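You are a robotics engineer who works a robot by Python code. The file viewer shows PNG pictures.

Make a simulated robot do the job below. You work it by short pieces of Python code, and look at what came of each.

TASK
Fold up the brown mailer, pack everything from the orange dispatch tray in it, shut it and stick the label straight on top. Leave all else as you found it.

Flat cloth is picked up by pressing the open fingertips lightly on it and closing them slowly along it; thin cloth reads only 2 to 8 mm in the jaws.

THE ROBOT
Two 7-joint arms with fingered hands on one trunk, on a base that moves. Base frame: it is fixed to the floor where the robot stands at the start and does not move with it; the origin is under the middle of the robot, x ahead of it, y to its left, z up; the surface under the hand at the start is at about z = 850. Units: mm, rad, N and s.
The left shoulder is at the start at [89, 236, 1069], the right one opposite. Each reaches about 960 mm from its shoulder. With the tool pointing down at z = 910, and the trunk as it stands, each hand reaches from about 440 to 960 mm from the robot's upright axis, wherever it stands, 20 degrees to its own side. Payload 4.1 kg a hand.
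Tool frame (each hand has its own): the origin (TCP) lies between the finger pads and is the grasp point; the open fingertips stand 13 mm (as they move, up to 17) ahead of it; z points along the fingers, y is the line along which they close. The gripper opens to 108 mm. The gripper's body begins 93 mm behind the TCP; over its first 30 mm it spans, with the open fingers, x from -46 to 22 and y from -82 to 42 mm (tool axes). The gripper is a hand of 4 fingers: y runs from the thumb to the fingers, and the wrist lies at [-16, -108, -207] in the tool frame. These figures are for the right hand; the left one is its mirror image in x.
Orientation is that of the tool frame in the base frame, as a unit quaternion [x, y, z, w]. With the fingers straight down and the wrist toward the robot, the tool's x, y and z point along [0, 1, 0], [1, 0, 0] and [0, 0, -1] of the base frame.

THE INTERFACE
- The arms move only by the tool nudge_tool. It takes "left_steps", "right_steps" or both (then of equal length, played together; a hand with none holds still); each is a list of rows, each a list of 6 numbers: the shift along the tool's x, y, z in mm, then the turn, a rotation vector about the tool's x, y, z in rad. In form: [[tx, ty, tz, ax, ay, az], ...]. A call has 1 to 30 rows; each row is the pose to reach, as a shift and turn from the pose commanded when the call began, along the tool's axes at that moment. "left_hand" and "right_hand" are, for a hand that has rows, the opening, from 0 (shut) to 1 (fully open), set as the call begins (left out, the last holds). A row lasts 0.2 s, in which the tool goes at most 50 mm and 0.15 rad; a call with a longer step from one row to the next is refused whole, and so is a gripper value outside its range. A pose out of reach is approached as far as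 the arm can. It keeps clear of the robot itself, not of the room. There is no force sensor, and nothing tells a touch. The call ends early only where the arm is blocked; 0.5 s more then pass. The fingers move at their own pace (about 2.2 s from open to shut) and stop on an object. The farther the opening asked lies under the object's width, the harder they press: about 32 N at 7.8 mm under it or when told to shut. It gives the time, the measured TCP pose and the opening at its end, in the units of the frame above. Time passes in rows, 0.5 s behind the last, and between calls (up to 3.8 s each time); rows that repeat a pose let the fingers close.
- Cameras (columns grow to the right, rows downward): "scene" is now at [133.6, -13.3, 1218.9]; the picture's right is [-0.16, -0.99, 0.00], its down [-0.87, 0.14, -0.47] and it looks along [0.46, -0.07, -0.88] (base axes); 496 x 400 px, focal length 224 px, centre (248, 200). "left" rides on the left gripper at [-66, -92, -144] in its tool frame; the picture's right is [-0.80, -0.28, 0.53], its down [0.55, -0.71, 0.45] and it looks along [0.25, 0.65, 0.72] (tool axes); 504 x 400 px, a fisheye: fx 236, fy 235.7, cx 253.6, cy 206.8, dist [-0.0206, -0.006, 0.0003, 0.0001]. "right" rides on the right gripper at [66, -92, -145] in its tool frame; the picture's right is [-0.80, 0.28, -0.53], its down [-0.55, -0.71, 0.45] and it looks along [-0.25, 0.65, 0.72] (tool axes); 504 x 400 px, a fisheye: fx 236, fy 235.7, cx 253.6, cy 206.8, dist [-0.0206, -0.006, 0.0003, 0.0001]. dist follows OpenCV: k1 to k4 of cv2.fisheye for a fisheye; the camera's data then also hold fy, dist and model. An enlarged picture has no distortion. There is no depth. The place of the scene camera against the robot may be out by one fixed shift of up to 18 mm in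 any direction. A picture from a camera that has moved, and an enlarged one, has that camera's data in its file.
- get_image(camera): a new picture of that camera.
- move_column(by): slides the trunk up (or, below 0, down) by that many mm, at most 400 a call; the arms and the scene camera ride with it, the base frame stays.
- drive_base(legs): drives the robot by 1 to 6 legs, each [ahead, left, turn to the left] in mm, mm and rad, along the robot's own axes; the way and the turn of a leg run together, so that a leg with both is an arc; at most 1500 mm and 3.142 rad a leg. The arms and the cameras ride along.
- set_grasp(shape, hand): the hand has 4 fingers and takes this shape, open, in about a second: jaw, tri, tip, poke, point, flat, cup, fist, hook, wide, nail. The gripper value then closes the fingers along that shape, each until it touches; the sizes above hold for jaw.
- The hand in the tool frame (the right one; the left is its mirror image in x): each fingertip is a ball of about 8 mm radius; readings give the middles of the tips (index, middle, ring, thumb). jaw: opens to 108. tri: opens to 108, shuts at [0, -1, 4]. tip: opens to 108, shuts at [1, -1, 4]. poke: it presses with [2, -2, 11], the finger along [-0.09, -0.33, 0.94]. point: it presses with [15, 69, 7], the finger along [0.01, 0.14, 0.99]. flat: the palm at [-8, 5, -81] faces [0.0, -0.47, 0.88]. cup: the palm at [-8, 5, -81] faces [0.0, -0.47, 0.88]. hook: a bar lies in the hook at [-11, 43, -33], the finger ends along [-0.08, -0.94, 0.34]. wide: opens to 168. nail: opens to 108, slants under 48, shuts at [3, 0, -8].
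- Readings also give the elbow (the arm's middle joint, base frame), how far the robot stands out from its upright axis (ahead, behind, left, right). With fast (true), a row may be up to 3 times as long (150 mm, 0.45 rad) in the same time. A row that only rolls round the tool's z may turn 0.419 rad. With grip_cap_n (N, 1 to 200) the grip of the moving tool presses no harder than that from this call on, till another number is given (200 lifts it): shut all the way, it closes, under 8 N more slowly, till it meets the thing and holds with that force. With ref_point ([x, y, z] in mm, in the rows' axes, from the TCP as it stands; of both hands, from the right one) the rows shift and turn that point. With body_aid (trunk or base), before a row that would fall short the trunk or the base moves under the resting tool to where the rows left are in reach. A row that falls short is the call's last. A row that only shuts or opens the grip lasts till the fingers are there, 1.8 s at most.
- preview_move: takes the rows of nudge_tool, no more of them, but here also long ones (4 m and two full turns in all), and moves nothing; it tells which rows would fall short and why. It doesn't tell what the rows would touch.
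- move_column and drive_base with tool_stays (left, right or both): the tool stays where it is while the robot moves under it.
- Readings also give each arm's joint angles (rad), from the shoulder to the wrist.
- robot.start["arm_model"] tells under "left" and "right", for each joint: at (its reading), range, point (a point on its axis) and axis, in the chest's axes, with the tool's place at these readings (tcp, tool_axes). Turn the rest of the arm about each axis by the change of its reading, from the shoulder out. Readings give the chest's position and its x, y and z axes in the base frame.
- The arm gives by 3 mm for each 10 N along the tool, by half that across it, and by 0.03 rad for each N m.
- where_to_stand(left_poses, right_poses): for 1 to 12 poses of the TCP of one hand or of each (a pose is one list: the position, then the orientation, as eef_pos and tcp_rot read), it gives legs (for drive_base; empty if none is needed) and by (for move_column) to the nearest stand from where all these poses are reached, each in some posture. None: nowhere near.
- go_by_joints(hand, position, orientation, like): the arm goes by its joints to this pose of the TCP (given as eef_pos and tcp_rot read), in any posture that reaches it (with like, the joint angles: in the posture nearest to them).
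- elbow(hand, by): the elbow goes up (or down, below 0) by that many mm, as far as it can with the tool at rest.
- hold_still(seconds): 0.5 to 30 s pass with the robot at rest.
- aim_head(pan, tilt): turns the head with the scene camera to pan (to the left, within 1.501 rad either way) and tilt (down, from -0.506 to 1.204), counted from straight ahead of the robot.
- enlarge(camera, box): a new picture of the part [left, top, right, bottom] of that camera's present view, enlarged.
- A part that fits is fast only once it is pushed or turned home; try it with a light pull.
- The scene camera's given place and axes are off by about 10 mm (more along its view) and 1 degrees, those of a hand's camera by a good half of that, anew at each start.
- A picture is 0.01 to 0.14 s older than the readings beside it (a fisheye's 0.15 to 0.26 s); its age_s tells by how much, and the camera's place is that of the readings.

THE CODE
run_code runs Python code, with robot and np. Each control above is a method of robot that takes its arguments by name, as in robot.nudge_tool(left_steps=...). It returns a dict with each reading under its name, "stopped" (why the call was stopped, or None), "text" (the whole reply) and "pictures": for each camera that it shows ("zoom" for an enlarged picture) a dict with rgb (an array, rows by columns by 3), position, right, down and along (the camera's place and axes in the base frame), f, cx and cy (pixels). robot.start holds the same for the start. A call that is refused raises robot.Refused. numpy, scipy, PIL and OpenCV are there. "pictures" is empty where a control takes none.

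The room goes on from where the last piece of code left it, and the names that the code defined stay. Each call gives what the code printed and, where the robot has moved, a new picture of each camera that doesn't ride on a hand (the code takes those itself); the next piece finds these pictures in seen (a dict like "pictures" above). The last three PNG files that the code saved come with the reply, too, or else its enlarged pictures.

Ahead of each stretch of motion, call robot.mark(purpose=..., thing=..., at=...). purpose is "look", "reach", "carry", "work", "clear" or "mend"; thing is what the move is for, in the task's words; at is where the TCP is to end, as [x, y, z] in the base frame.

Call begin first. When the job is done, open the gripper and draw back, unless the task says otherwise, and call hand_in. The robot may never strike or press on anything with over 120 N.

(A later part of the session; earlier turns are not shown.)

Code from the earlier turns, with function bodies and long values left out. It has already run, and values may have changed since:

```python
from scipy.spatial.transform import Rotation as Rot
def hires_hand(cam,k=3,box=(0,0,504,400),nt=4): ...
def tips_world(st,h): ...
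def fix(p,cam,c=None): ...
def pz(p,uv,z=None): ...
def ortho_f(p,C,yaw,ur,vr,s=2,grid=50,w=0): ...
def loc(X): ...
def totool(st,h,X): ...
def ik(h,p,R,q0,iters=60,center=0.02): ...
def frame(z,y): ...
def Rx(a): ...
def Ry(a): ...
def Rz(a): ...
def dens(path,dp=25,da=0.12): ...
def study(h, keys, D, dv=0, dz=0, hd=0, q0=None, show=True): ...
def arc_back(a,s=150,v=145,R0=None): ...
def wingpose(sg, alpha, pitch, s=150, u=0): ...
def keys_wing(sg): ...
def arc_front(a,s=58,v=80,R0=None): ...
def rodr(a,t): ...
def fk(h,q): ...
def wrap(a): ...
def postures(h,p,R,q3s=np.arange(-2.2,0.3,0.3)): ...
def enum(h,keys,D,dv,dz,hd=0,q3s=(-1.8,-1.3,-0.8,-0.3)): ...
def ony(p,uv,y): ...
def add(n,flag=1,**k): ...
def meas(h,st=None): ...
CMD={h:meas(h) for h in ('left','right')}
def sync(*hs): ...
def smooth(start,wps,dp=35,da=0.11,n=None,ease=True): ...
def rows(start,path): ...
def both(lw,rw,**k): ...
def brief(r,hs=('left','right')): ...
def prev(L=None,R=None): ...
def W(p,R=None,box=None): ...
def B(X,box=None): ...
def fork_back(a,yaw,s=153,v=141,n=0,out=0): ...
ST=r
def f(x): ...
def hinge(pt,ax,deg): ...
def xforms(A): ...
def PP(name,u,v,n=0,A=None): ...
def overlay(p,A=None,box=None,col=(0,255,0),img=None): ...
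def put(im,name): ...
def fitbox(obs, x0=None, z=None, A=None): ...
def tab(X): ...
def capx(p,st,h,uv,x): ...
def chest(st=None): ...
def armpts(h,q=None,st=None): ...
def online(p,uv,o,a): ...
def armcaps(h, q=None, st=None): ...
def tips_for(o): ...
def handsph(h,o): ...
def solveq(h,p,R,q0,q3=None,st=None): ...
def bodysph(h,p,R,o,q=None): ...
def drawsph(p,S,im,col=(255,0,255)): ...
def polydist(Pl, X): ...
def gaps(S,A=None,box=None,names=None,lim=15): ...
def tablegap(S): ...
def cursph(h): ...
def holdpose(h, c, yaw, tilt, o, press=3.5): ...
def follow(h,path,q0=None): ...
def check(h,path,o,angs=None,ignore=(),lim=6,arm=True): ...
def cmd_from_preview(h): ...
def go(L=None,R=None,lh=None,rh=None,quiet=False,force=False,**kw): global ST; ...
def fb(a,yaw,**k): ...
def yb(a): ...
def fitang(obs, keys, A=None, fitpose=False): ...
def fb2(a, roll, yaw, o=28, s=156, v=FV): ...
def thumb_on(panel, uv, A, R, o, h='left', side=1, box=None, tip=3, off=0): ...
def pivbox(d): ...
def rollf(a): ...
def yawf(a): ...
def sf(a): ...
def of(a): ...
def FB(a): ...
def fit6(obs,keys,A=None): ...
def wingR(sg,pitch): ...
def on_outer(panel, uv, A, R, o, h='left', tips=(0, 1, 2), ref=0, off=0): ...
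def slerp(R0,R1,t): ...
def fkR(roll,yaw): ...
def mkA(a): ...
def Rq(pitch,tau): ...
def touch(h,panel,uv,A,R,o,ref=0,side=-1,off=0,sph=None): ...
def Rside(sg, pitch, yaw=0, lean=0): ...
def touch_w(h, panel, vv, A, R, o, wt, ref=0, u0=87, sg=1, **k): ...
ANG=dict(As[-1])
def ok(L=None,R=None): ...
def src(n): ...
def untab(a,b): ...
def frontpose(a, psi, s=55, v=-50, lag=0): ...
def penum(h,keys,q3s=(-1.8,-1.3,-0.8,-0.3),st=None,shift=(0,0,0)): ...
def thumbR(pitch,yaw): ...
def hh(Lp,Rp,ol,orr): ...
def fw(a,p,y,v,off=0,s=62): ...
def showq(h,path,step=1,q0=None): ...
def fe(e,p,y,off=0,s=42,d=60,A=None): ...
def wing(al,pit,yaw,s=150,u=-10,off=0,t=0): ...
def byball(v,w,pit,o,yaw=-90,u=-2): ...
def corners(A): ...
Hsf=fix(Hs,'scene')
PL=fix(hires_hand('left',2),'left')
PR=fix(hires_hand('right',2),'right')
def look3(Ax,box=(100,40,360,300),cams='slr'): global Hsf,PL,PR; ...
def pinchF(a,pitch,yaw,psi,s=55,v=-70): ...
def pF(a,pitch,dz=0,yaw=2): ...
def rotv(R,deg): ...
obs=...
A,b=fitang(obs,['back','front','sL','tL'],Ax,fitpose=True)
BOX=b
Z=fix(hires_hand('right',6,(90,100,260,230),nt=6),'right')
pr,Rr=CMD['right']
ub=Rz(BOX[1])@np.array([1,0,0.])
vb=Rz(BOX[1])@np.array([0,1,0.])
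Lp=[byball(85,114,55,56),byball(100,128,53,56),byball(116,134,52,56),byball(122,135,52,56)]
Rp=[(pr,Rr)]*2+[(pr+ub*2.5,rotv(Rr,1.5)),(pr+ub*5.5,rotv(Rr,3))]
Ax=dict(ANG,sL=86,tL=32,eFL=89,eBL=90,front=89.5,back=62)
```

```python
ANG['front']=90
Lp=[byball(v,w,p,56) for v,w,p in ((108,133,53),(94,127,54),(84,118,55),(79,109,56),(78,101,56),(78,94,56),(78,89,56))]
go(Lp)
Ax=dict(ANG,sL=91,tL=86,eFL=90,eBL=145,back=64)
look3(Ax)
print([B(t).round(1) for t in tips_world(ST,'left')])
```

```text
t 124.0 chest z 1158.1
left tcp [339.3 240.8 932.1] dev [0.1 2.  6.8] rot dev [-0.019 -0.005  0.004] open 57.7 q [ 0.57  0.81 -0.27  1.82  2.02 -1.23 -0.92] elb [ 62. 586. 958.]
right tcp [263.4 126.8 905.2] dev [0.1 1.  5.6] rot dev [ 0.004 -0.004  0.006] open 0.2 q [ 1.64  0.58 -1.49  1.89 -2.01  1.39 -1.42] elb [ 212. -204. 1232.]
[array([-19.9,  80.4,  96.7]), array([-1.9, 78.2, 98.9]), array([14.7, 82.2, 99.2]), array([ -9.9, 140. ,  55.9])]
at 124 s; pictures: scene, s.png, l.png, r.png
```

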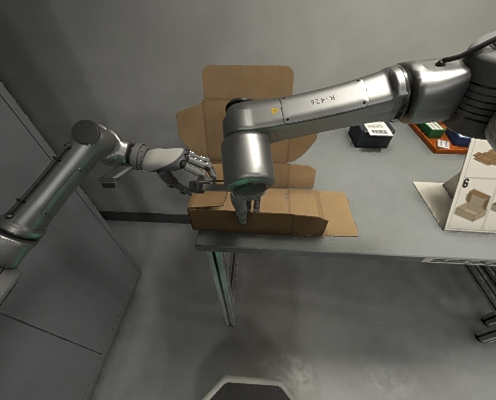

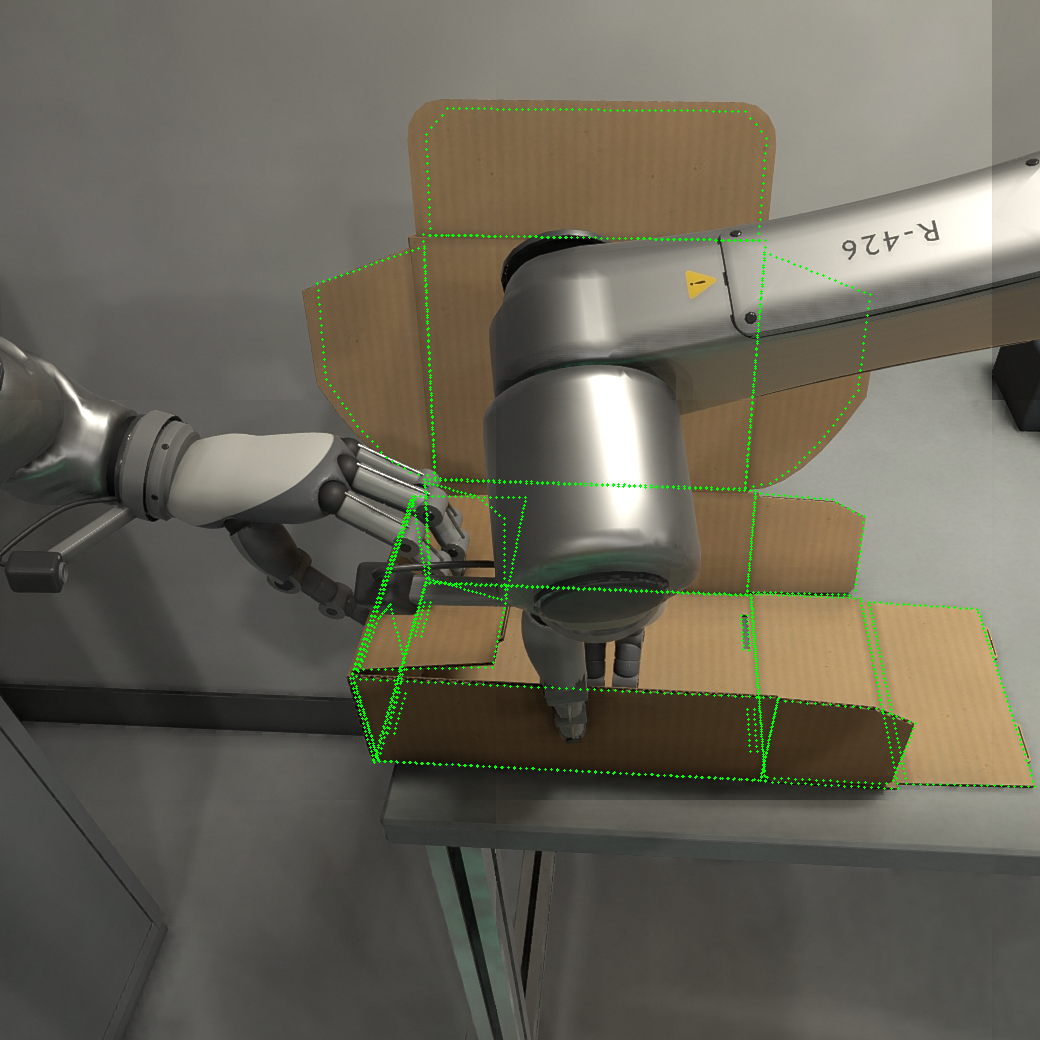

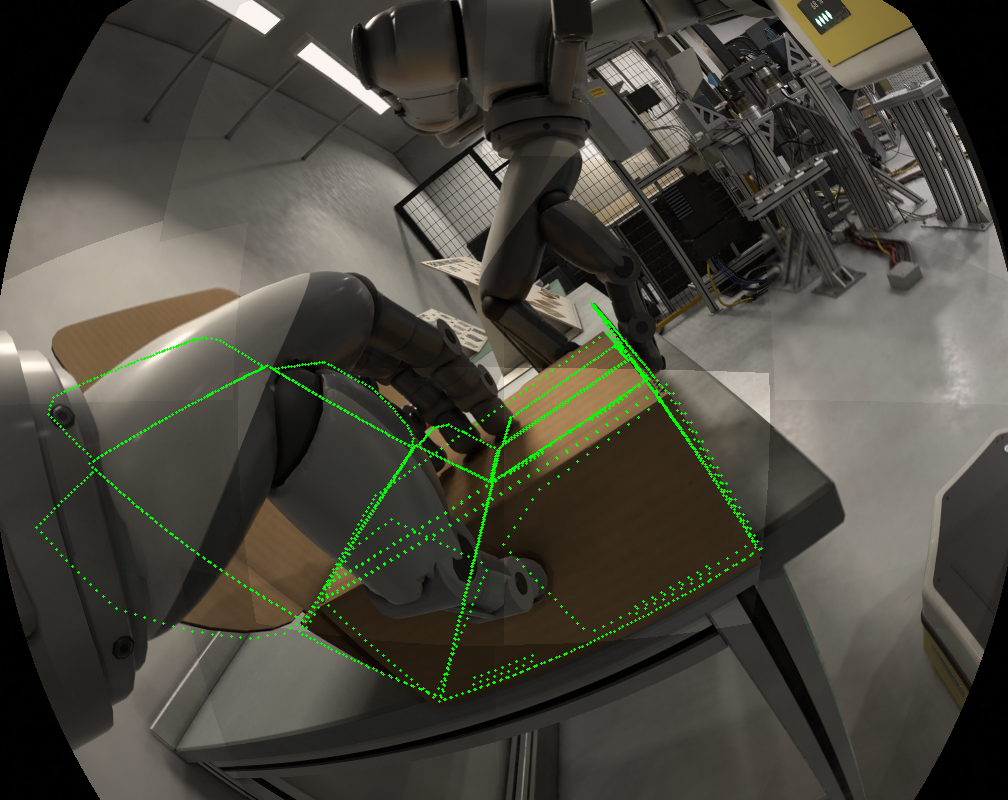

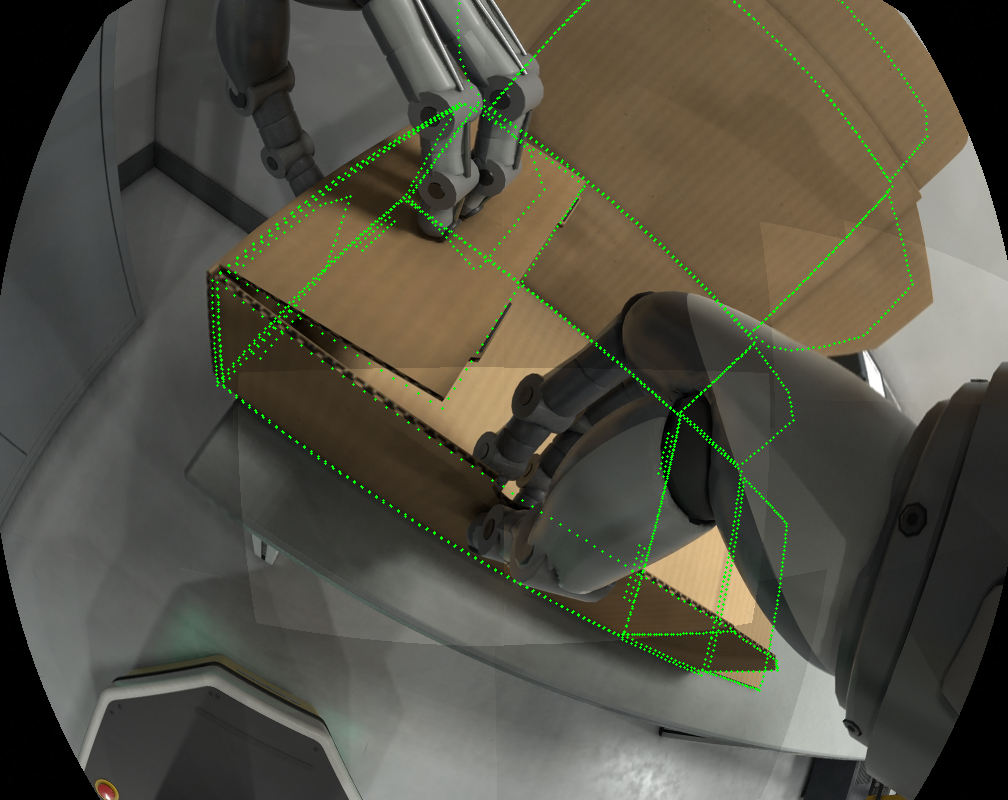

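```python
obs=[(PL,'base',(87,127),(441,699)),(PL,'base',(-87,127),(761,548)),(PL,'back',(169,125),(303,622)),(PL,'sL',(88,212),(326,605)),
(PR,'tL',(-81,299),(441,398)),(PR,'tL',(81,299),(585,178)),(PR,'front',(-169,125),(220,272)),(PR,'sL',(-88,212),(209,270)),(PR,'base',(-87,125),(222,384)),(PR,'lid',(339,-117),(921,196)),(PR,'fR',(306.5,-190.5),(933,302)),
(Hsf,'tL',(-81,299),(494,663)),(Hsf,'lid',(339,117),(408,236)),(Hsf,'tR',(-81,-299),(1033,786)),(Hsf,'tR',(81,-299),(978,609)),(Hsf,'base',(64,-121.7),(744,616)),(Hsf,'base',(-87,125),(376,761)),(Hsf,'front',(-169,125),(355,676)),(Hsf,'eFR',(-151.5,-207.5),(913,722)),(Hsf,'fL',(306.5,190.5),(302,291)),(Hsf,'eBR',(151.5,-207.5),(866,517))]
A,b=fitang(obs,['back','lid','front','sL','tL','eBR','fL'],Ax,fitpose=True); ANG.update({k:float(A[k]) for k in A}); BOX=b
for e in (100,115,130,140,150):
    print(e); corners(dict(ANG,eBL=e))
Z=fix(hires_hand('left',6,(130,260,250,370),nt=6),'left'); im=overlay(Z,dict(ANG,eBL=135)); put(np.hstack([np.clip(Z['rgb']*2.0,0,255).astype(np.uint8),im]),'l.png')
```

```text
{'back': np.float64(72.2), 'lid': np.float64(2.8), 'front': np.float64(92.3), 'sL': np.float64(90.3), 'tL': np.float64(84.8), 'eBR': np.float64(-4.5), 'fL': np.float64(9.4)} [346.1 129.1 853. ] -2.99 res [-1.  3. -3.  3.  0.  0. -6. -2.  0.  1.  1.  2.  2.  3. -1.  5.  0.  1. -0.  1.  1. -1. -6. -0.  1.  1.  1.  1. -1.  1. -1. -0.  1. -0. -2. -1.  0. -1. -1.
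 -1. -1.  1.]
100
eFL [ -2.  125.   60.5] on inner wall: r -3.8 gap 26.3
eFL [-27.  125.   73.5] on inner wall: r -2.7 gap 13.3
eBL [ 29.3 110.7  85.5] on inner wall: r 12.6 gap 2.6
eBL [ 56.9 115.1  89.3] on inner wall: r 8.5 gap -1.6
115
eFL [ -2.  125.   60.5] on inner wall: r -3.8 gap 26.3
eFL [-27.  125.   73.5] on inner wall: r -2.7 gap 13.3
eBL [35.5 90.1 83.5] on inner wall: r 32.9 gap 6.3
eBL [ 61.1 100.9  87.9] on inner wall: r 22.5 gap 1.0
130
eFL [ -2.  125.   60.5] on inner wall: r -3.8 gap 26.3
eFL [-27.  125.   73.5] on inner wall: r -2.7 gap 13.3
eBL [46.5 72.  80. ] on inner wall: r 50.7 gap 11.3
eBL [68.8 88.4 85.5] on inner wall: r 34.8 gap 4.5
140
eFL [ -2.  125.   60.5] on inner wall: r -3.8 gap 26.3
eFL [-27.  125.   73.5] on inner wall: r -2.7 gap 13.3
eBL [56.2 61.8 76.9] on inner wall: r 60.5 gap 15.3
eBL [75.5 81.3 83.3] on inner wall: r 41.6 gap 7.2
150
eFL [ -2.  125.   60.5] on inner wall: r -3.8 gap 26.3
eFL [-27.  125.   73.5] on inner wall: r -2.7 gap 13.3
eBL [67.4 53.6 73.3] on inner wall: r 68.5 gap 19.6
eBL [83.2 75.6 80.8] on inner wall: r 47.1 gap 10.2
at 124 s; pictures: l.png
```

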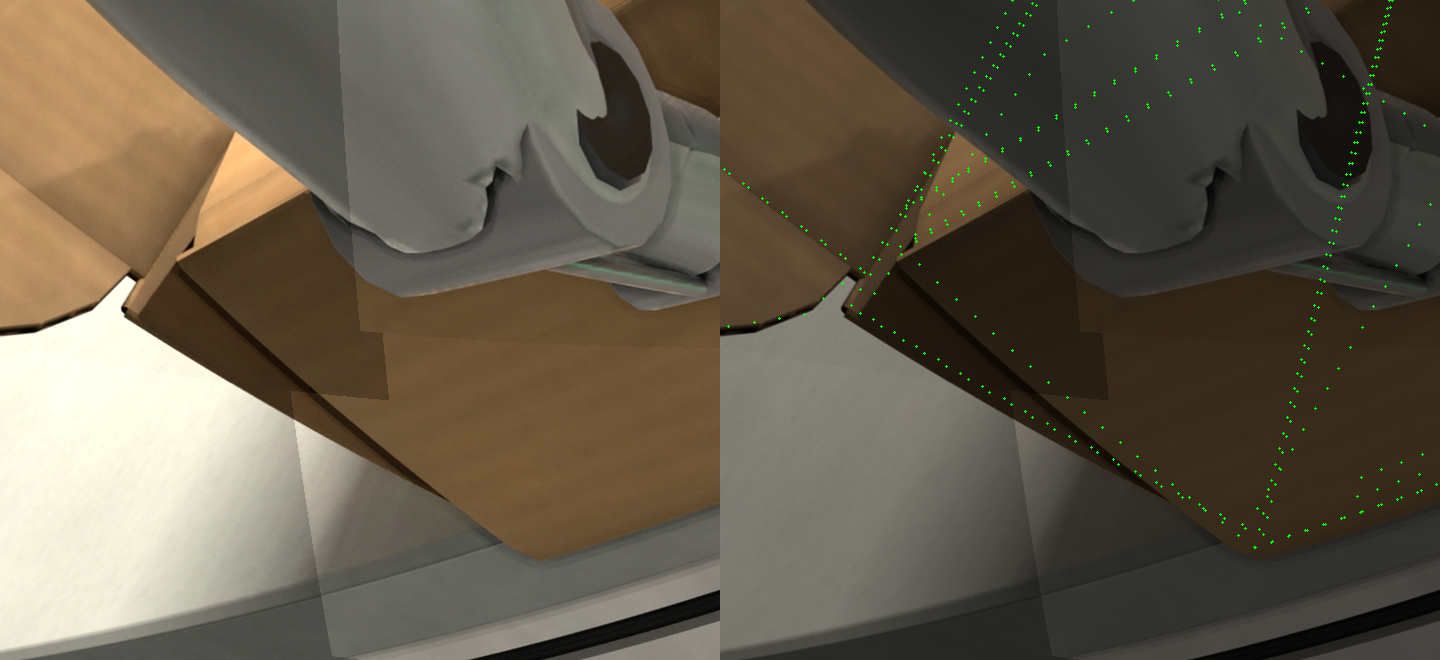

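```python
ANG['eBL']=114; ANG['eFL']=90; ANG['front']=91
def Rp_(pitch,yaw,psi): return Rz(yaw)@Ry(pitch)@Rz(psi)@frame([1,0,0],[0,0,1])
def pinchB(a,pitch,yaw=0,psi=45,s=55,v=-152,back=0):
    R=Rp_(pitch,yaw,psi); return W(np.array([87+s*np.cos(np.radians(a)),v,-.7+s*np.sin(np.radians(a))])-R[:,2]*back,R)
mr,Rr=meas('right'); ab=ANG['back']
Rw=[(mr+[-4,0,28],Rr),W((-85,-25,112),Rp_(95,5,8)),W((5,-150,128),Rp_(95,8,28)),pinchB(ab,98,4,45,back=78),pinchB(ab,98,2,45,back=40),pinchB(ab,98,2,45)]
Rp=[(mr+[0,0,-2],Rr)]*2+smooth((mr,Rr),Rw,dp=38,da=0.13)
print(len(Rp),ok(None,Rp)); 
check('right',Rp[3:],46,angs=[dict(ANG,front=80)]*30,lim=12); qs=showq('right',Rp,2); hh([CMD['left']],Rp,58,46)
```

```text
15 OK
right 12 rows; tight: {'fR': (-1.6, 6, 7)} | q end [ 0.97  0.97 -1.02  1.44 -1.51  0.63 -2.37] elbow y -425.0 -232.0
0 [ 1.64  0.58 -1.51  1.88 -2.01  1.37 -1.42] 0.0 [ 209. -201. 1231.]
2 [ 1.69  0.59 -1.51  1.89 -1.96  1.37 -1.42] 0.0 [ 206. -201. 1250.]
4 [ 1.67  0.82 -1.44  2.05 -1.99  1.21 -1.45] 0.0 [ 175. -283. 1268.]
6 [ 1.55  1.08 -1.42  2.02 -1.91  0.93 -1.68] 0.0 [ 122. -371. 1252.]
8 [ 1.42  1.21 -1.41  1.85 -1.65  0.69 -2.06] 0.0 [  83. -415. 1230.]
10 [ 1.19  1.17 -1.23  1.59 -1.34  0.65 -2.45] 0.0 [  77. -425. 1168.]
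12 [ 0.97  1.03 -0.95  1.42 -1.4   0.71 -2.49] 0.0 [  82. -410. 1089.]
14 [ 0.97  0.97 -1.03  1.44 -1.51  0.63 -2.37] 0.0 [  94. -394. 1075.]
hand-hand [ 54.  54.  55.  66.  89. 117. 146. 174. 202. 226. 251. 273. 261. 236. 225.]
at 124 s; pictures: scene
```

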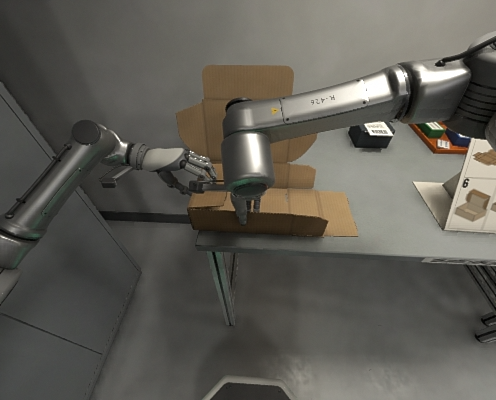

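```python
Rw=[(mr+[-4,0,28],Rr),W((-85,-35,110),Rp_(95,5,10)),W((5,-190,118),Rp_(95,8,34)),pinchB(ab,98,4,52,back=88),pinchB(ab,98,2,52,back=45),pinchB(ab,98,2,52)]
Rp=[(mr+[0,0,-2],Rr)]*2+smooth((mr,Rr),Rw,dp=38,da=0.13)
print(len(Rp),ok(None,Rp)); 
qs=check('right',Rp[3:],46,angs=[dict(ANG,front=80)]*30,lim=16)
```

```text
16 OK
right 13 rows; tight: {'front': (15.5, 36, 0), 'eBR': (15.8, 0, 11), 'table': (18.8, 24, 12)} | q end [ 0.77  0.85 -0.71  1.42 -1.57  0.73 -2.45] elbow y -447.0 -235.0
at 124 s; pictures: scene
```

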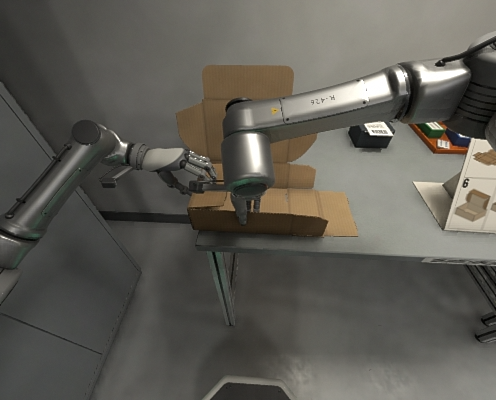

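```python
robot.mark(purpose='reach',thing='back wall of the brown mailer (to set it upright)',at=[float(x) for x in Rp[-1][0]])
go(None,Rp,rh=46/108)
Ax=dict(ANG,front=80)
look3(Ax)
print([B(t).round(1) for t in tips_world(ST,'left')])
```

```text
t 128.5 chest z 1157.7
left tcp [340.3 237.9 934.2] dev [ 1.1 -0.9  8.9] rot dev [-0.021 -0.006  0.002] open 56.5 q [ 0.57  0.82 -0.28  1.82  2.04 -1.22 -0.92] elb [ 61. 589. 956.]
right tcp [442.4 -27.1 906.2] dev [0.6 1.  1.5] rot dev [ 0.003 -0.004  0.006] open 46.0 q [ 1.06  1.04 -1.29  1.47 -1.12  0.37 -2.58] elb [  95. -408. 1103.]
[array([-19.3,  76.8,  98.8]), array([-1. , 76.8, 98.8]), array([ 15.2,  78.5, 101.4]), array([ -9.3, 136.3,  57.9])]
at 129 s; pictures: scene, s.png, l.png, r.png
```

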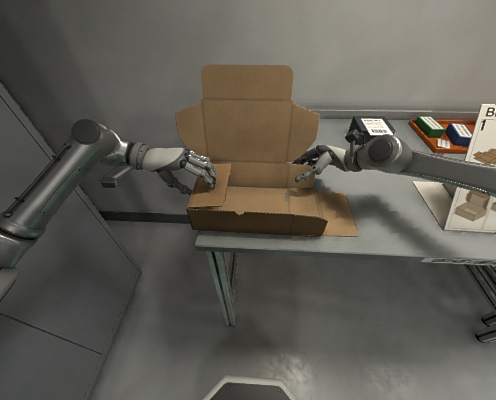

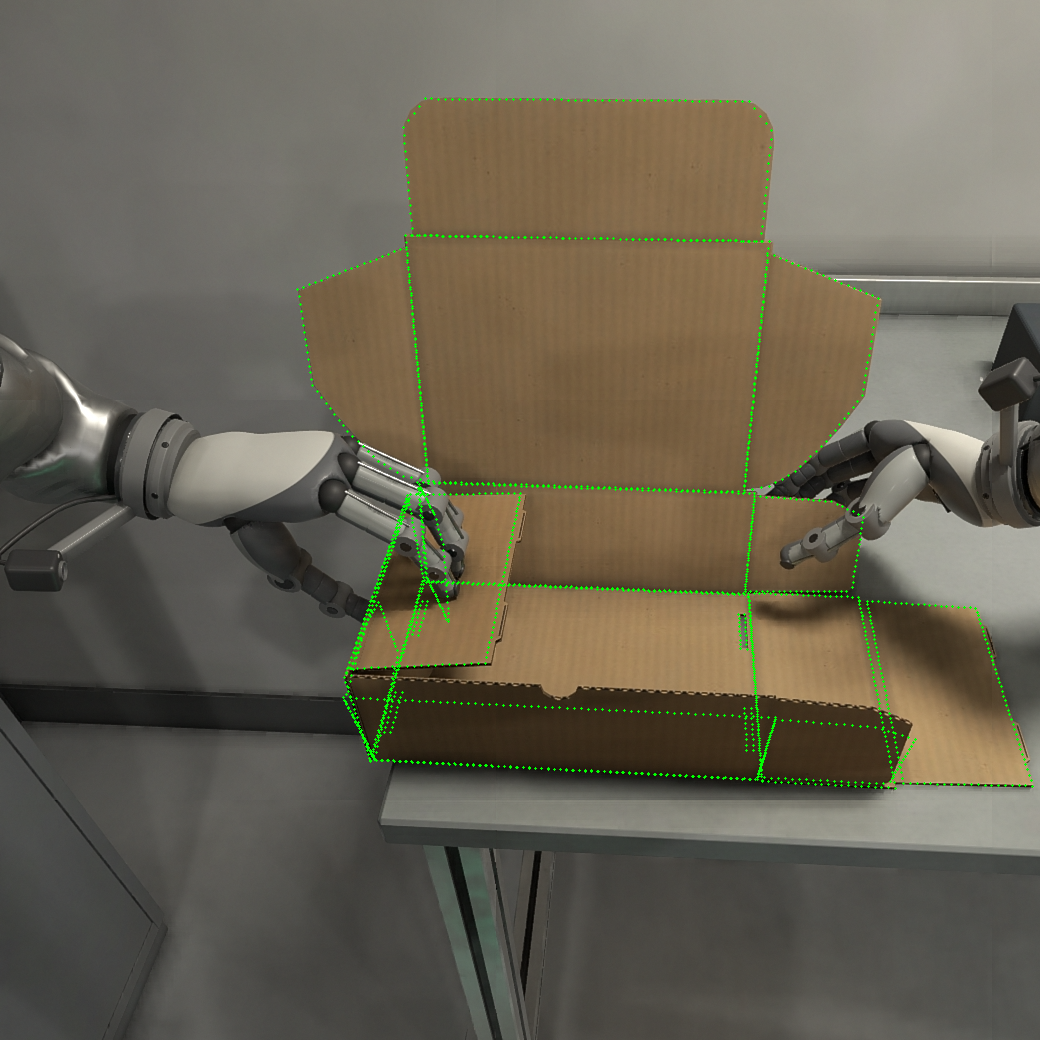

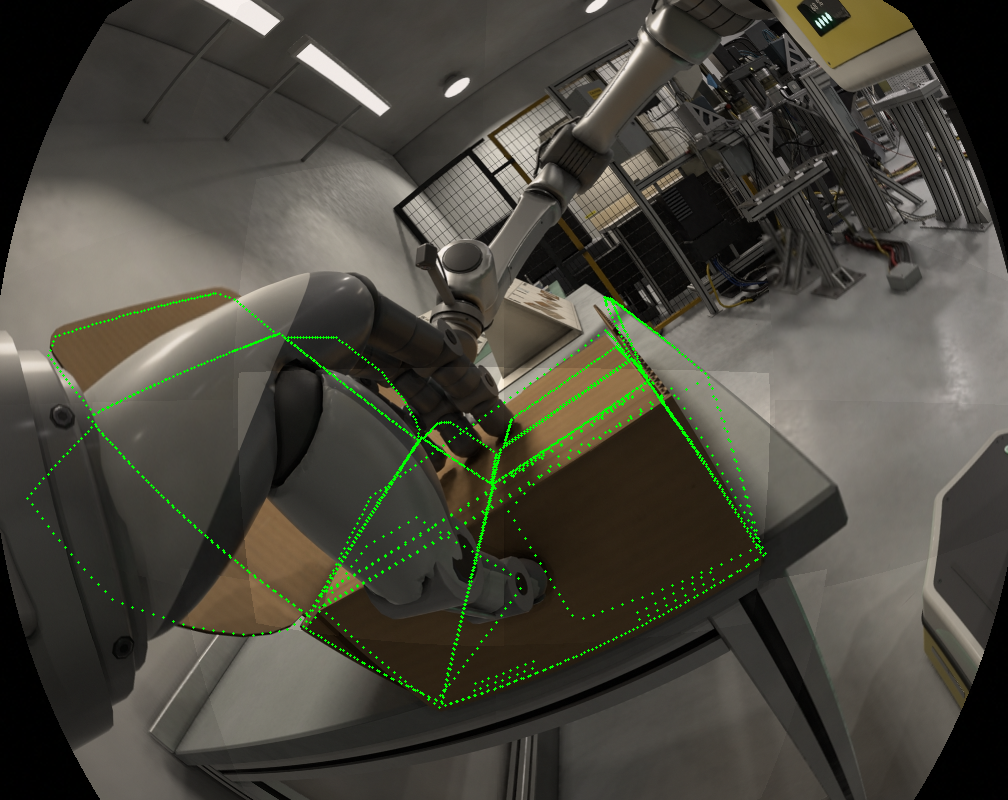

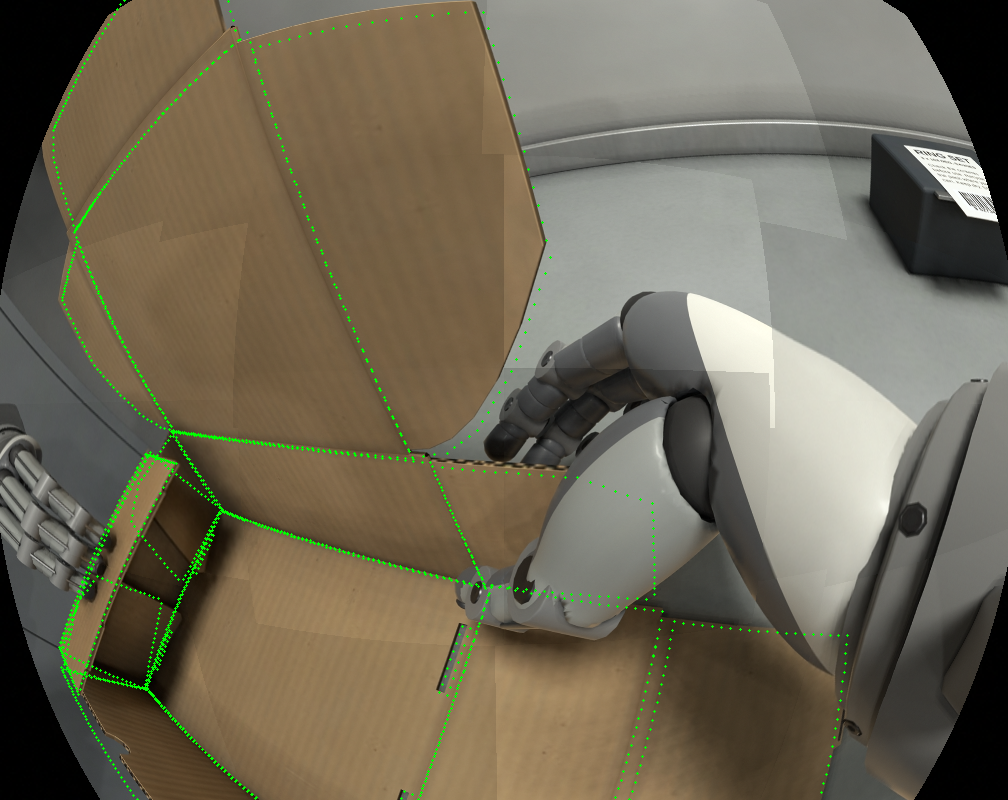

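```python
print(gaps(cursph('left'),dict(ANG,back=91),names=['lid','fL','tuck','back'],lim=40))
def pB(a,pitch,dz=0):
    p,R=pinchB(a,pitch,2,52); return p+np.array([-0.6,-1,-1.5+dz]),R
Rp=[pB(73,98)]*5+[pB(73,98,-3),pB(74,97,-4),pB(79,94,-4),pB(85,91,-4),pB(89.5,88,-4)]
pl,Rl=CMD['left']; vb=Rz(BOX[1])@np.array([0,1,0.])
Lp=[(pl,Rl)]*5+[(pl+[0,0,3]-vb*1,Rl),(pl+[0,0,6.5]-vb*2.5,Rl)]
robot.mark(purpose='work',thing='back wall of the brown mailer (hold it upright)',at=[float(x) for x in Rp[-1][0]])
go(Lp,Rp,rh=0)
Ax=dict(ANG,back=89,eBL=90,front=91)
look3(Ax)
print([B(t).round(1) for t in tips_world(ST,'left')])
```

```text
{'fL': (30.2, 58)}
t 131.2 chest z 1156.1
left tcp [340.7 235.3 933. ] dev [ 1.6 -1.   1.2] rot dev [-0.001  0.001 -0.   ] open 54.5 q [ 0.58  0.83 -0.29  1.83  2.02 -1.22 -0.9 ] elb [ 65. 593. 965.]
right tcp [424.8 -27.7 900.6] dev [-0.1  0.6 -1.2] rot dev [ 0.002 -0.001  0.003] open 1.9 q [ 1.    1.08 -1.29  1.59 -1.24  0.18 -2.58] elb [  74. -421. 1094.]
[array([-18.7,  73.9,  97.1]), array([-0.7, 76.9, 97.4]), array([15.9, 75.5, 99.4]), array([ -8.9, 134.1,  57.2])]
at 131 s; pictures: scene, s.png, l.png, r.png
```

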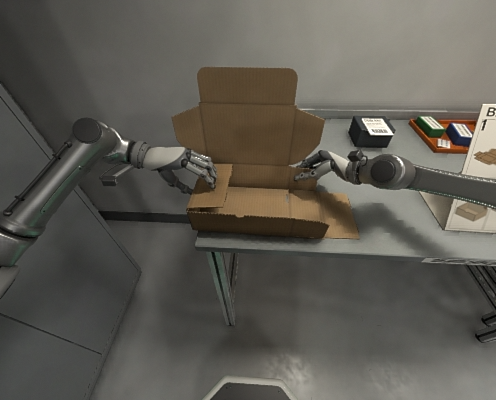

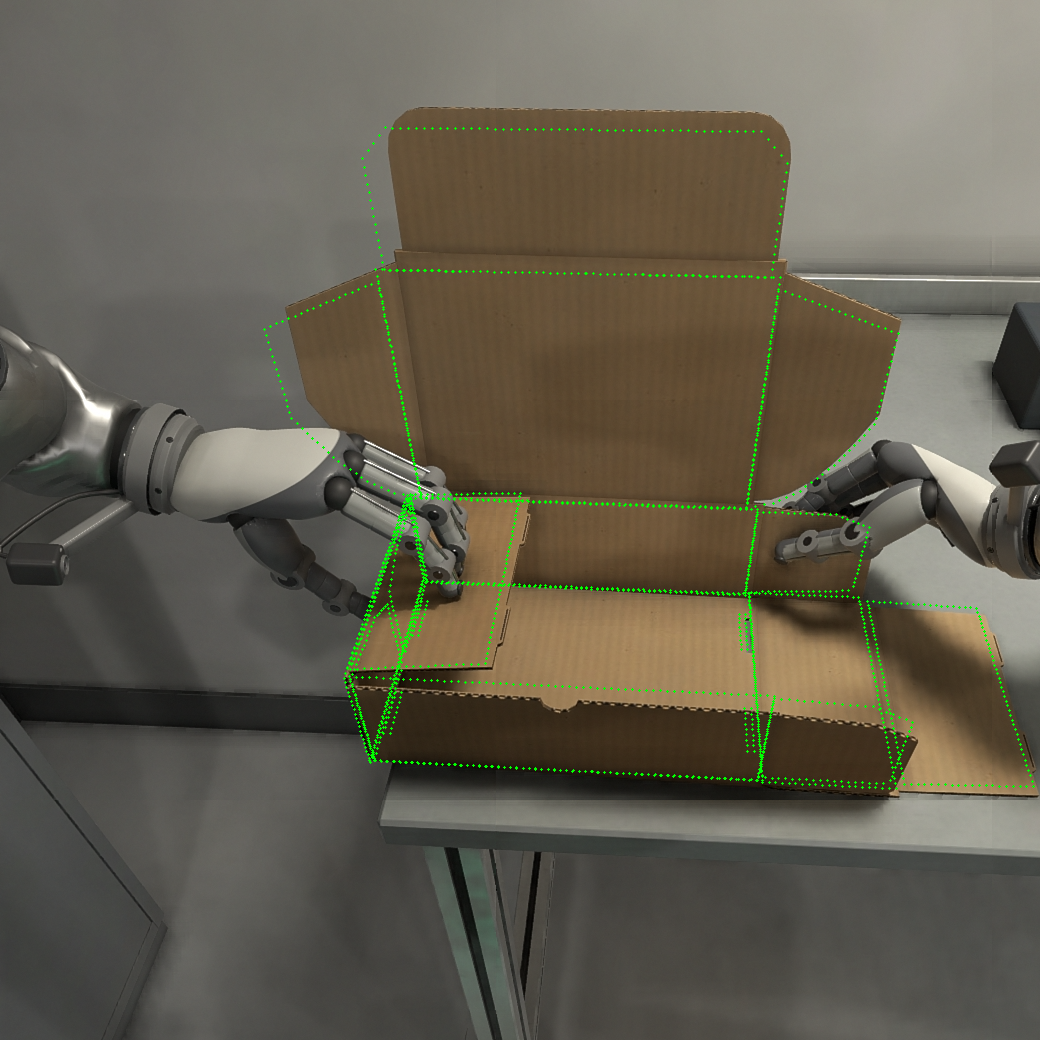

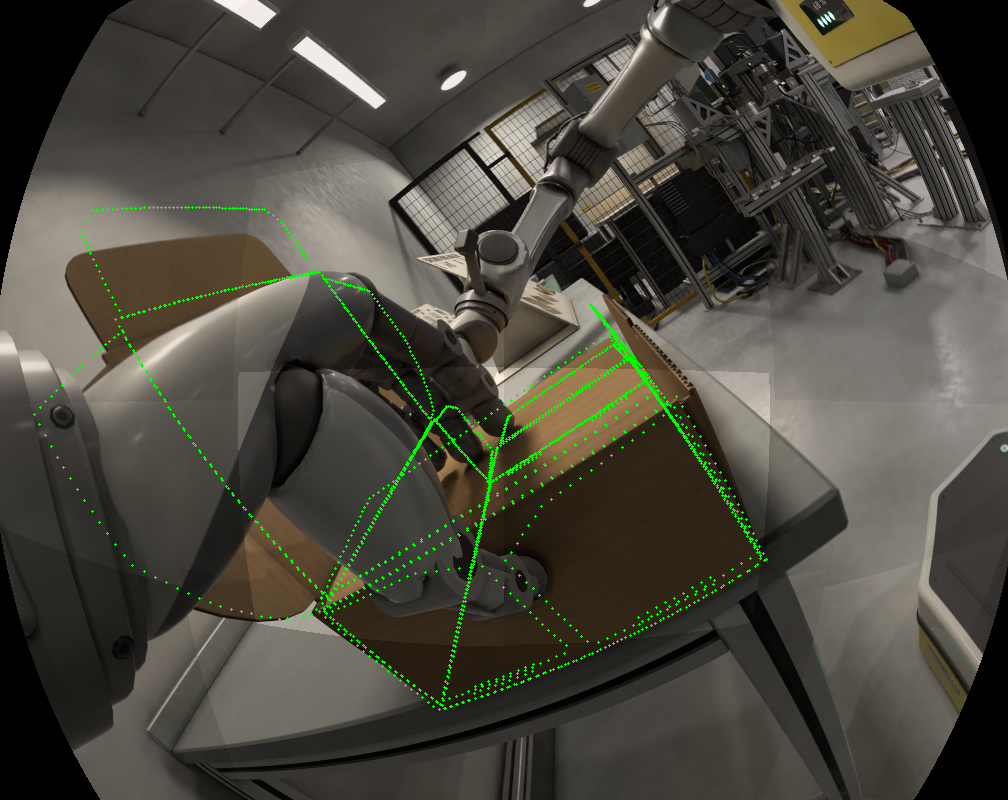

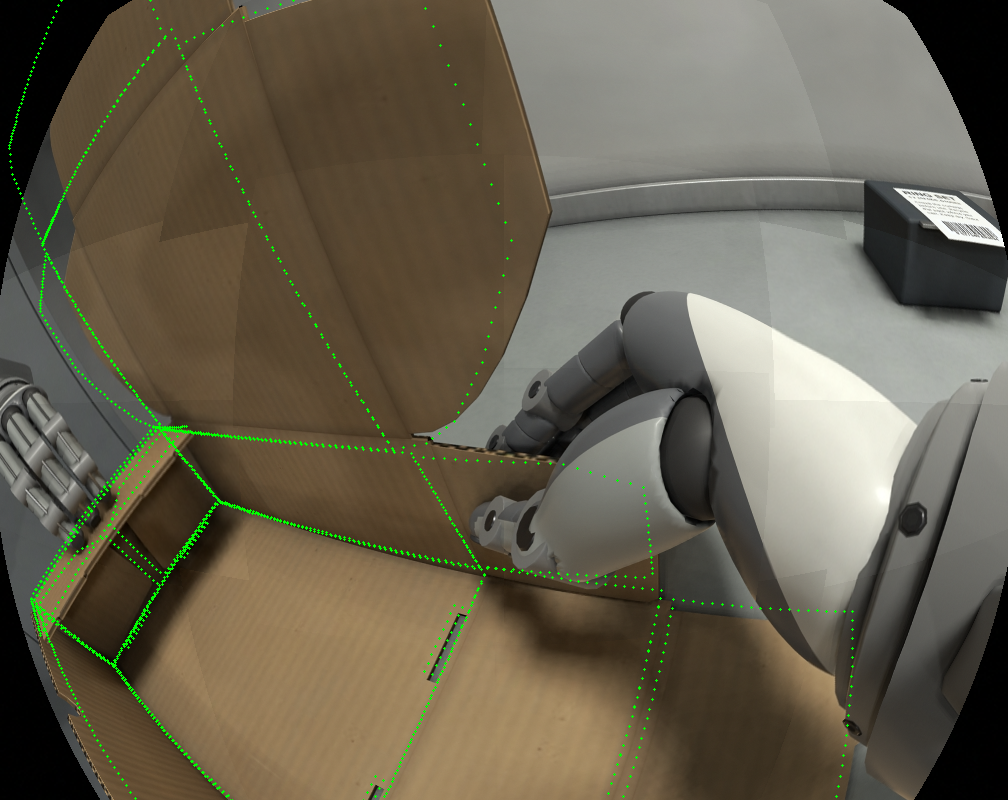

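```python
obs=[(PL,'base',(87,127),(441,703)),(PL,'base',(-87,127),(764,555)),(PL,'back',(169,125),(314,607)),(PL,'front',(-169,125),(695,390)),
(PR,'base',(-87,125),(116,661)),(PR,'lid',(339,-117),(246,20)),(PR,'fR',(243,-190.5),(551,210)),(PR,'base',(87,125),(219,502)),(PR,'back',(169,-125),(430,438)),(PR,'base',(64,-121.7),(463,615)),(PR,'base',(28,-121.7),(432,680)),
(Hsf,'tL',(-81,299),(493,667)),(Hsf,'tL',(81,299),(530,499)),(Hsf,'lid',(339,117),(396,250)),(Hsf,'lid',(339,-117),(787,261)),(Hsf,'tR',(-81,-299),(1037,795)),(Hsf,'tR',(81,-299),(985,615)),(Hsf,'base',(64,-121.7),(748,618)),(Hsf,'base',(-87,125),(375,760)),(Hsf,'front',(-169,125),(350,687)),(Hsf,'eFR',(-151.5,-207.5),(918,740)),(Hsf,'fL',(306.5,190.5),(286,308)),(Hsf,'fR',(306.5,-190.5),(900,321))]
A,b=fit6(obs,['back','lid','front','sL','tL','fL'],dict(Ax,back=84,front=84))
A,b=fitang(obs,['back','lid','front','sL','tL','fL'],dict(Ax,back=84,front=84),fitpose=True); ANG.update({k:float(A[k]) for k in A}); BOX=b
print([B(t).round(1) for t in tips_world(ST,'left')],[B(t).round(1) for t in tips_world(ST,'right')])
Z=fix(hires_hand('right',6,(10,200,130,350),nt=6),'right'); im=overlay(Z); put(np.hstack([np.clip(Z['rgb']*2.5,0,255).astype(np.uint8),im]),'r.png')
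```

```text
{'back': 81.0, 'lid': 4.6, 'front': 85.1, 'sL': 91.8, 'tL': 85.6, 'fL': 10.1} xy [344.3 126.3] yaw -3.8 dz,pitch,roll [ 0.3 -0.3  0.1] res [ -0.  -1.  -2.   3.  -0.   6.  -3.  -2.  -1.   6.  -0. -11.  -0.   8.   3.  -0.   1.   1.  -0.  -1.   0.   2.   0.   2.  -0.  -2.  -1.  -1.  -2.  -1.   1.
   1.  -2.  -0.  -1.   0.   2.   1.  -2.   2.   1.  -0.  -2.  -1.   0.  -3.]
{'back': np.float64(81.3), 'lid': np.float64(4.5), 'front': np.float64(84.7), 'sL': np.float64(91.8), 'tL': np.float64(85.7), 'fL': np.float64(8.6)} [344.5 126.2 853. ] -3.76 res [ 1.  0. -2.  3.  1.  8. -2. -2. -0.  6.  0. -9. -1.  8.  4.  0.  1.  1.  0. -1.  0.  1.  0.  1. -0. -1. -1.  1. -3. -1.  2. -0. -2. -1. -1.  0.  2.  1. -2.
  2.  1. -1. -1. -1. -1. -3.]
[array([-18.4,  76.6,  97.1]), array([-0.4, 79.8, 97.4]), array([16.2, 78.7, 99.4]), array([ -9.3, 136.9,  57.2])] [array([  99.7, -140. ,   51.7]), array([  97.5, -149.8,   37.9]), array([  95.6, -165.6,   26. ]), array([  85.8, -146. ,   47.1])]
at 131 s; pictures: r.png
```

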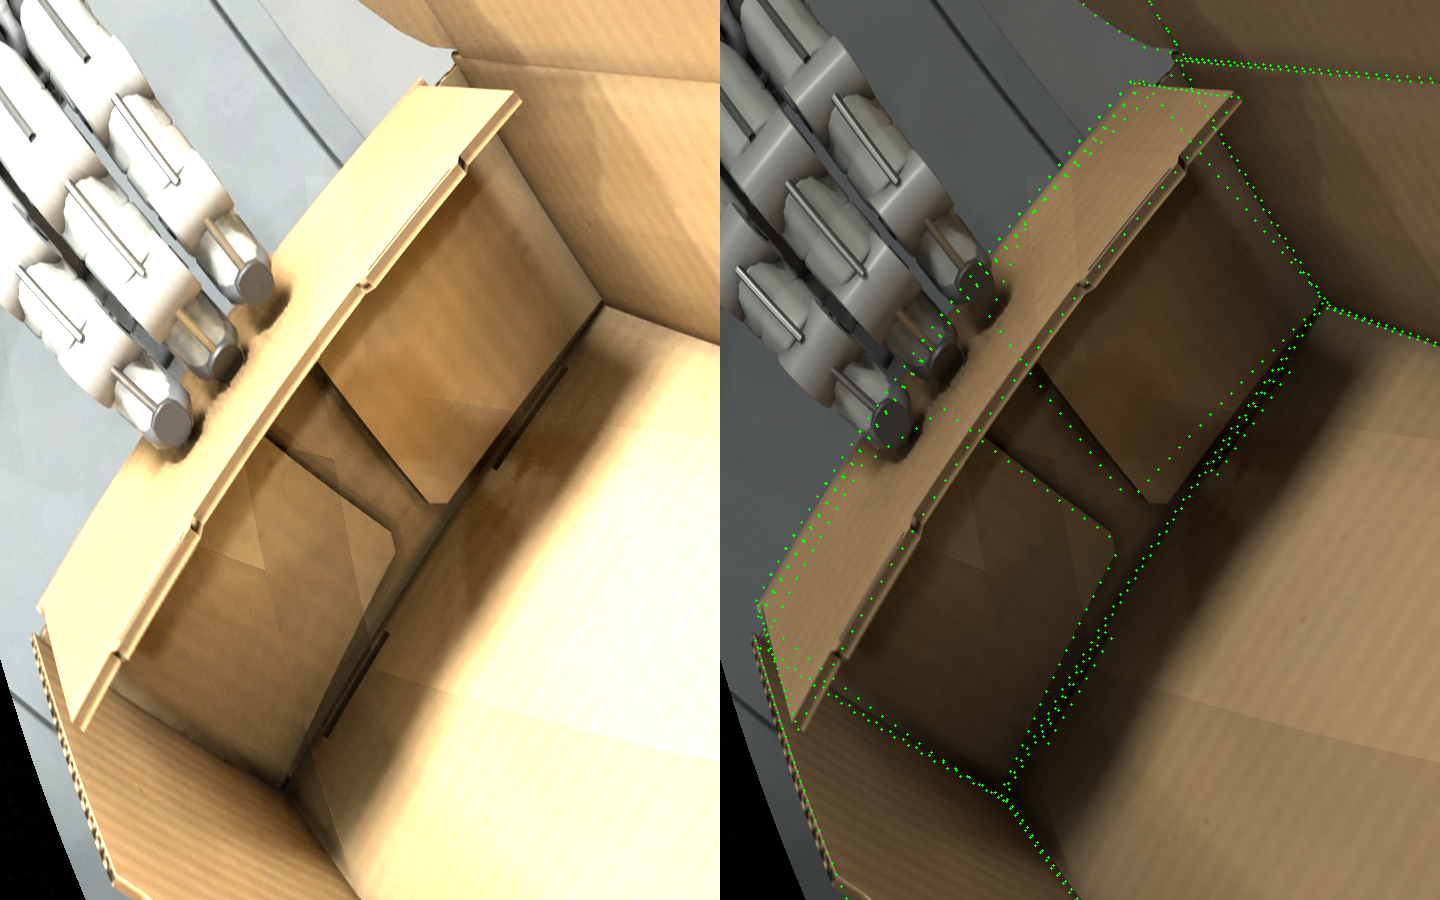

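```python
def bythumb(v,w,pit,o,u=-8,yaw=-90):
    R=thumbR(pit,yaw); return W(np.array([u,v,w])-R@(tips_for(o)[3]*[-1,1,1]),R)
ub=Rz(BOX[1])@np.array([1,0,0.]); pr,Rr=CMD['right']
robot.mark(purpose='work',thing='left inner wall of the brown mailer (roll it down inside)',at=[float(x) for x in bythumb(137,37,90,0)[0]])
Lp=[bythumb(139.5,54,59,48),bythumb(139.5,50,63,48),bythumb(139.5,46,68,48)]
Rp=[(pr-ub*2+[0,0,-1],Rr),(pr-ub*3.5+[0,0,-2],Rr)]
go(Lp,Rp,lh=48/108)
print([B(t).round(1) for t in tips_world(ST,'left')])
Ax=dict(ANG,tL=119,sL=90,back=85); look3(Ax,cams='sr')
```

```text
t 132.6 chest z 1156.8
left tcp [340.8 238.3 916. ] dev [-0.1  0.3  2.4] rot dev [-0.009  0.004  0.002] open 48.0 q [ 0.66  0.86 -0.4   1.86  1.89 -1.26 -0.8 ] elb [ 79. 592. 985.]
right tcp [422.  -25.8 901.7] dev [0.6 2.3 1.9] rot dev [ 0.005 -0.005  0.006] open 0.2 q [ 1.    1.09 -1.29  1.6  -1.24  0.17 -2.58] elb [  72. -421. 1098.]
[array([-20.2,  80.2,  71.2]), array([-1.4, 79.5, 71.3]), array([16. , 83.6, 73.8]), array([ -8.8, 137.3,  50.2])]
at 133 s; pictures: scene, s.png, r.png
```

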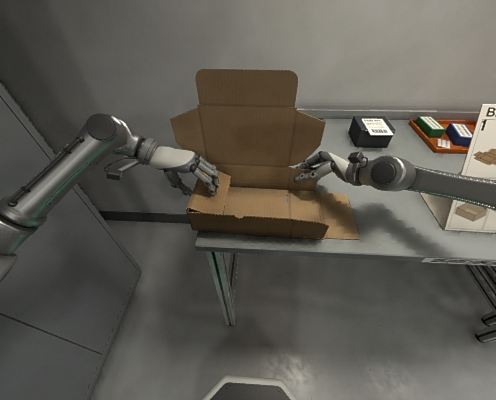

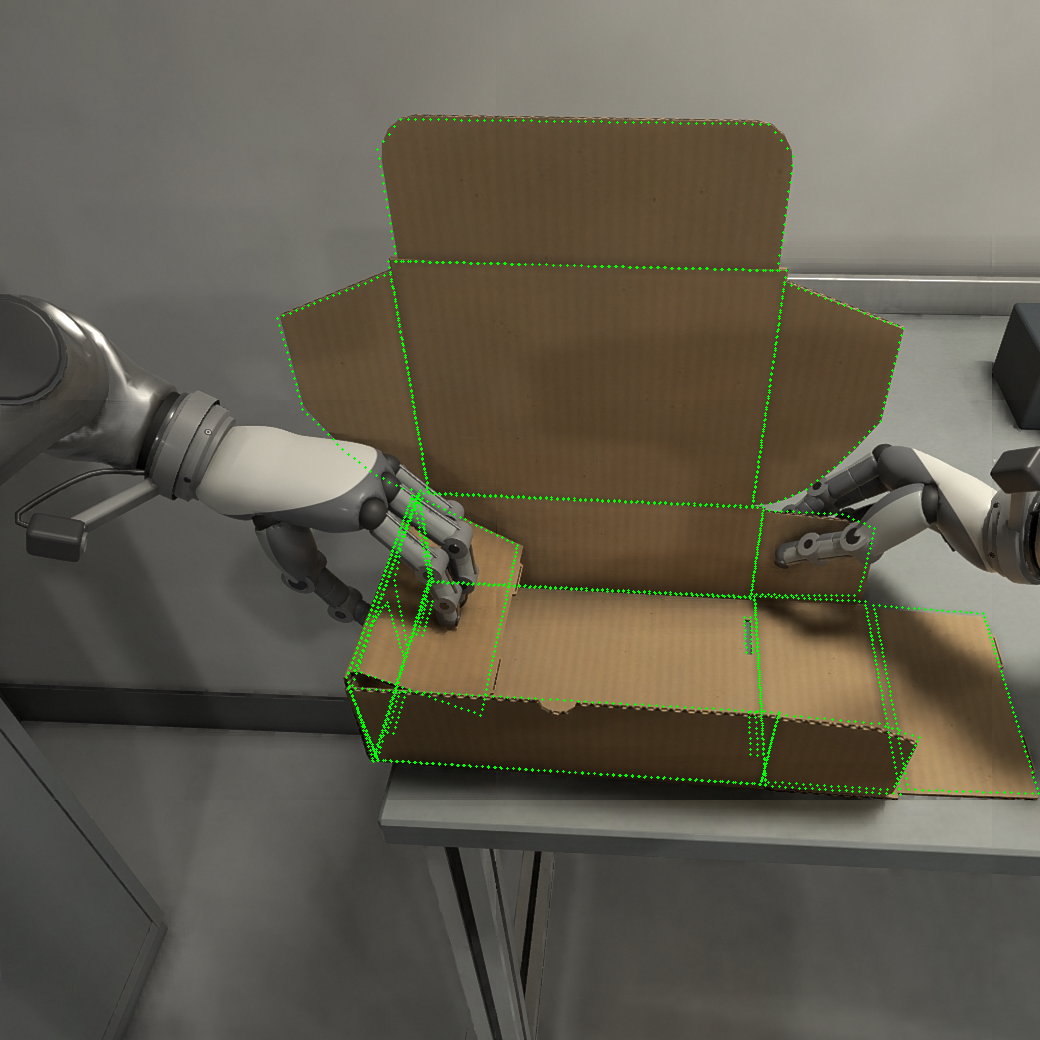

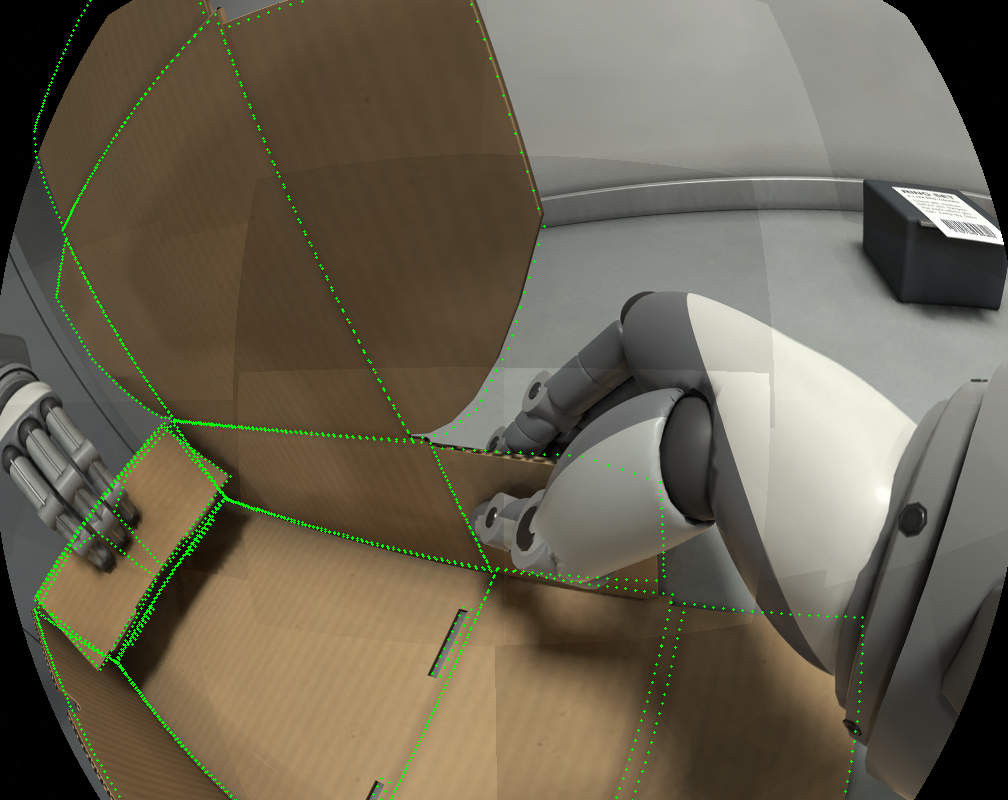

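```python
ANG.update(back=84.5,tL=117,sL=90)
go([bythumb(140,43,73,32),bythumb(139,38,79,32)],lh=32/108,quiet=True)
print([B(t).round(1) for t in tips_world(ST,'left')])
go([bythumb(139,35,83,17),bythumb(138.5,33,86,17)],lh=17/108)
print([B(t).round(1) for t in tips_world(ST,'left')])
Ax=dict(ANG,tL=168,sL=90); look3(Ax,cams='sl')
Z=fix(hires_hand('right',6,(10,200,130,350),nt=6),'right'); im=overlay(Z,Ax); put(np.hstack([np.clip(Z['rgb']*2.0,0,255).astype(np.uint8),im]),'r.png')
```

```text
[array([-19.1,  91.5,  49.2]), array([ 0.7, 90.5, 49.7]), array([18.1, 92.4, 52.3]), array([ -8.1, 138.8,  41.2])]
t 134.8 chest z 1156.9
left tcp [344.6 251.6 892.5] dev [0.2 1.5 2.5] rot dev [-0.002 -0.     0.002] open 27.4 q [ 0.78  0.88 -0.57  1.91  1.67 -1.35 -0.65] elb [ 108.  587. 1015.]
right tcp [420.7 -26.9 900.2] dev [-0.7  1.2  0.4] rot dev [ 0.005 -0.007  0.003] open 0.8 q [ 1.    1.09 -1.29  1.6  -1.24  0.17 -2.58] elb [  71. -423. 1095.]
[array([-15.9, 107.5,  38.1]), array([  1.7, 105.9,  37.7]), array([ 19.2, 102.1,  41.4]), array([ -9.1, 137.6,  37.6])]
at 135 s; pictures: scene, s.png, l.png, r.png
```

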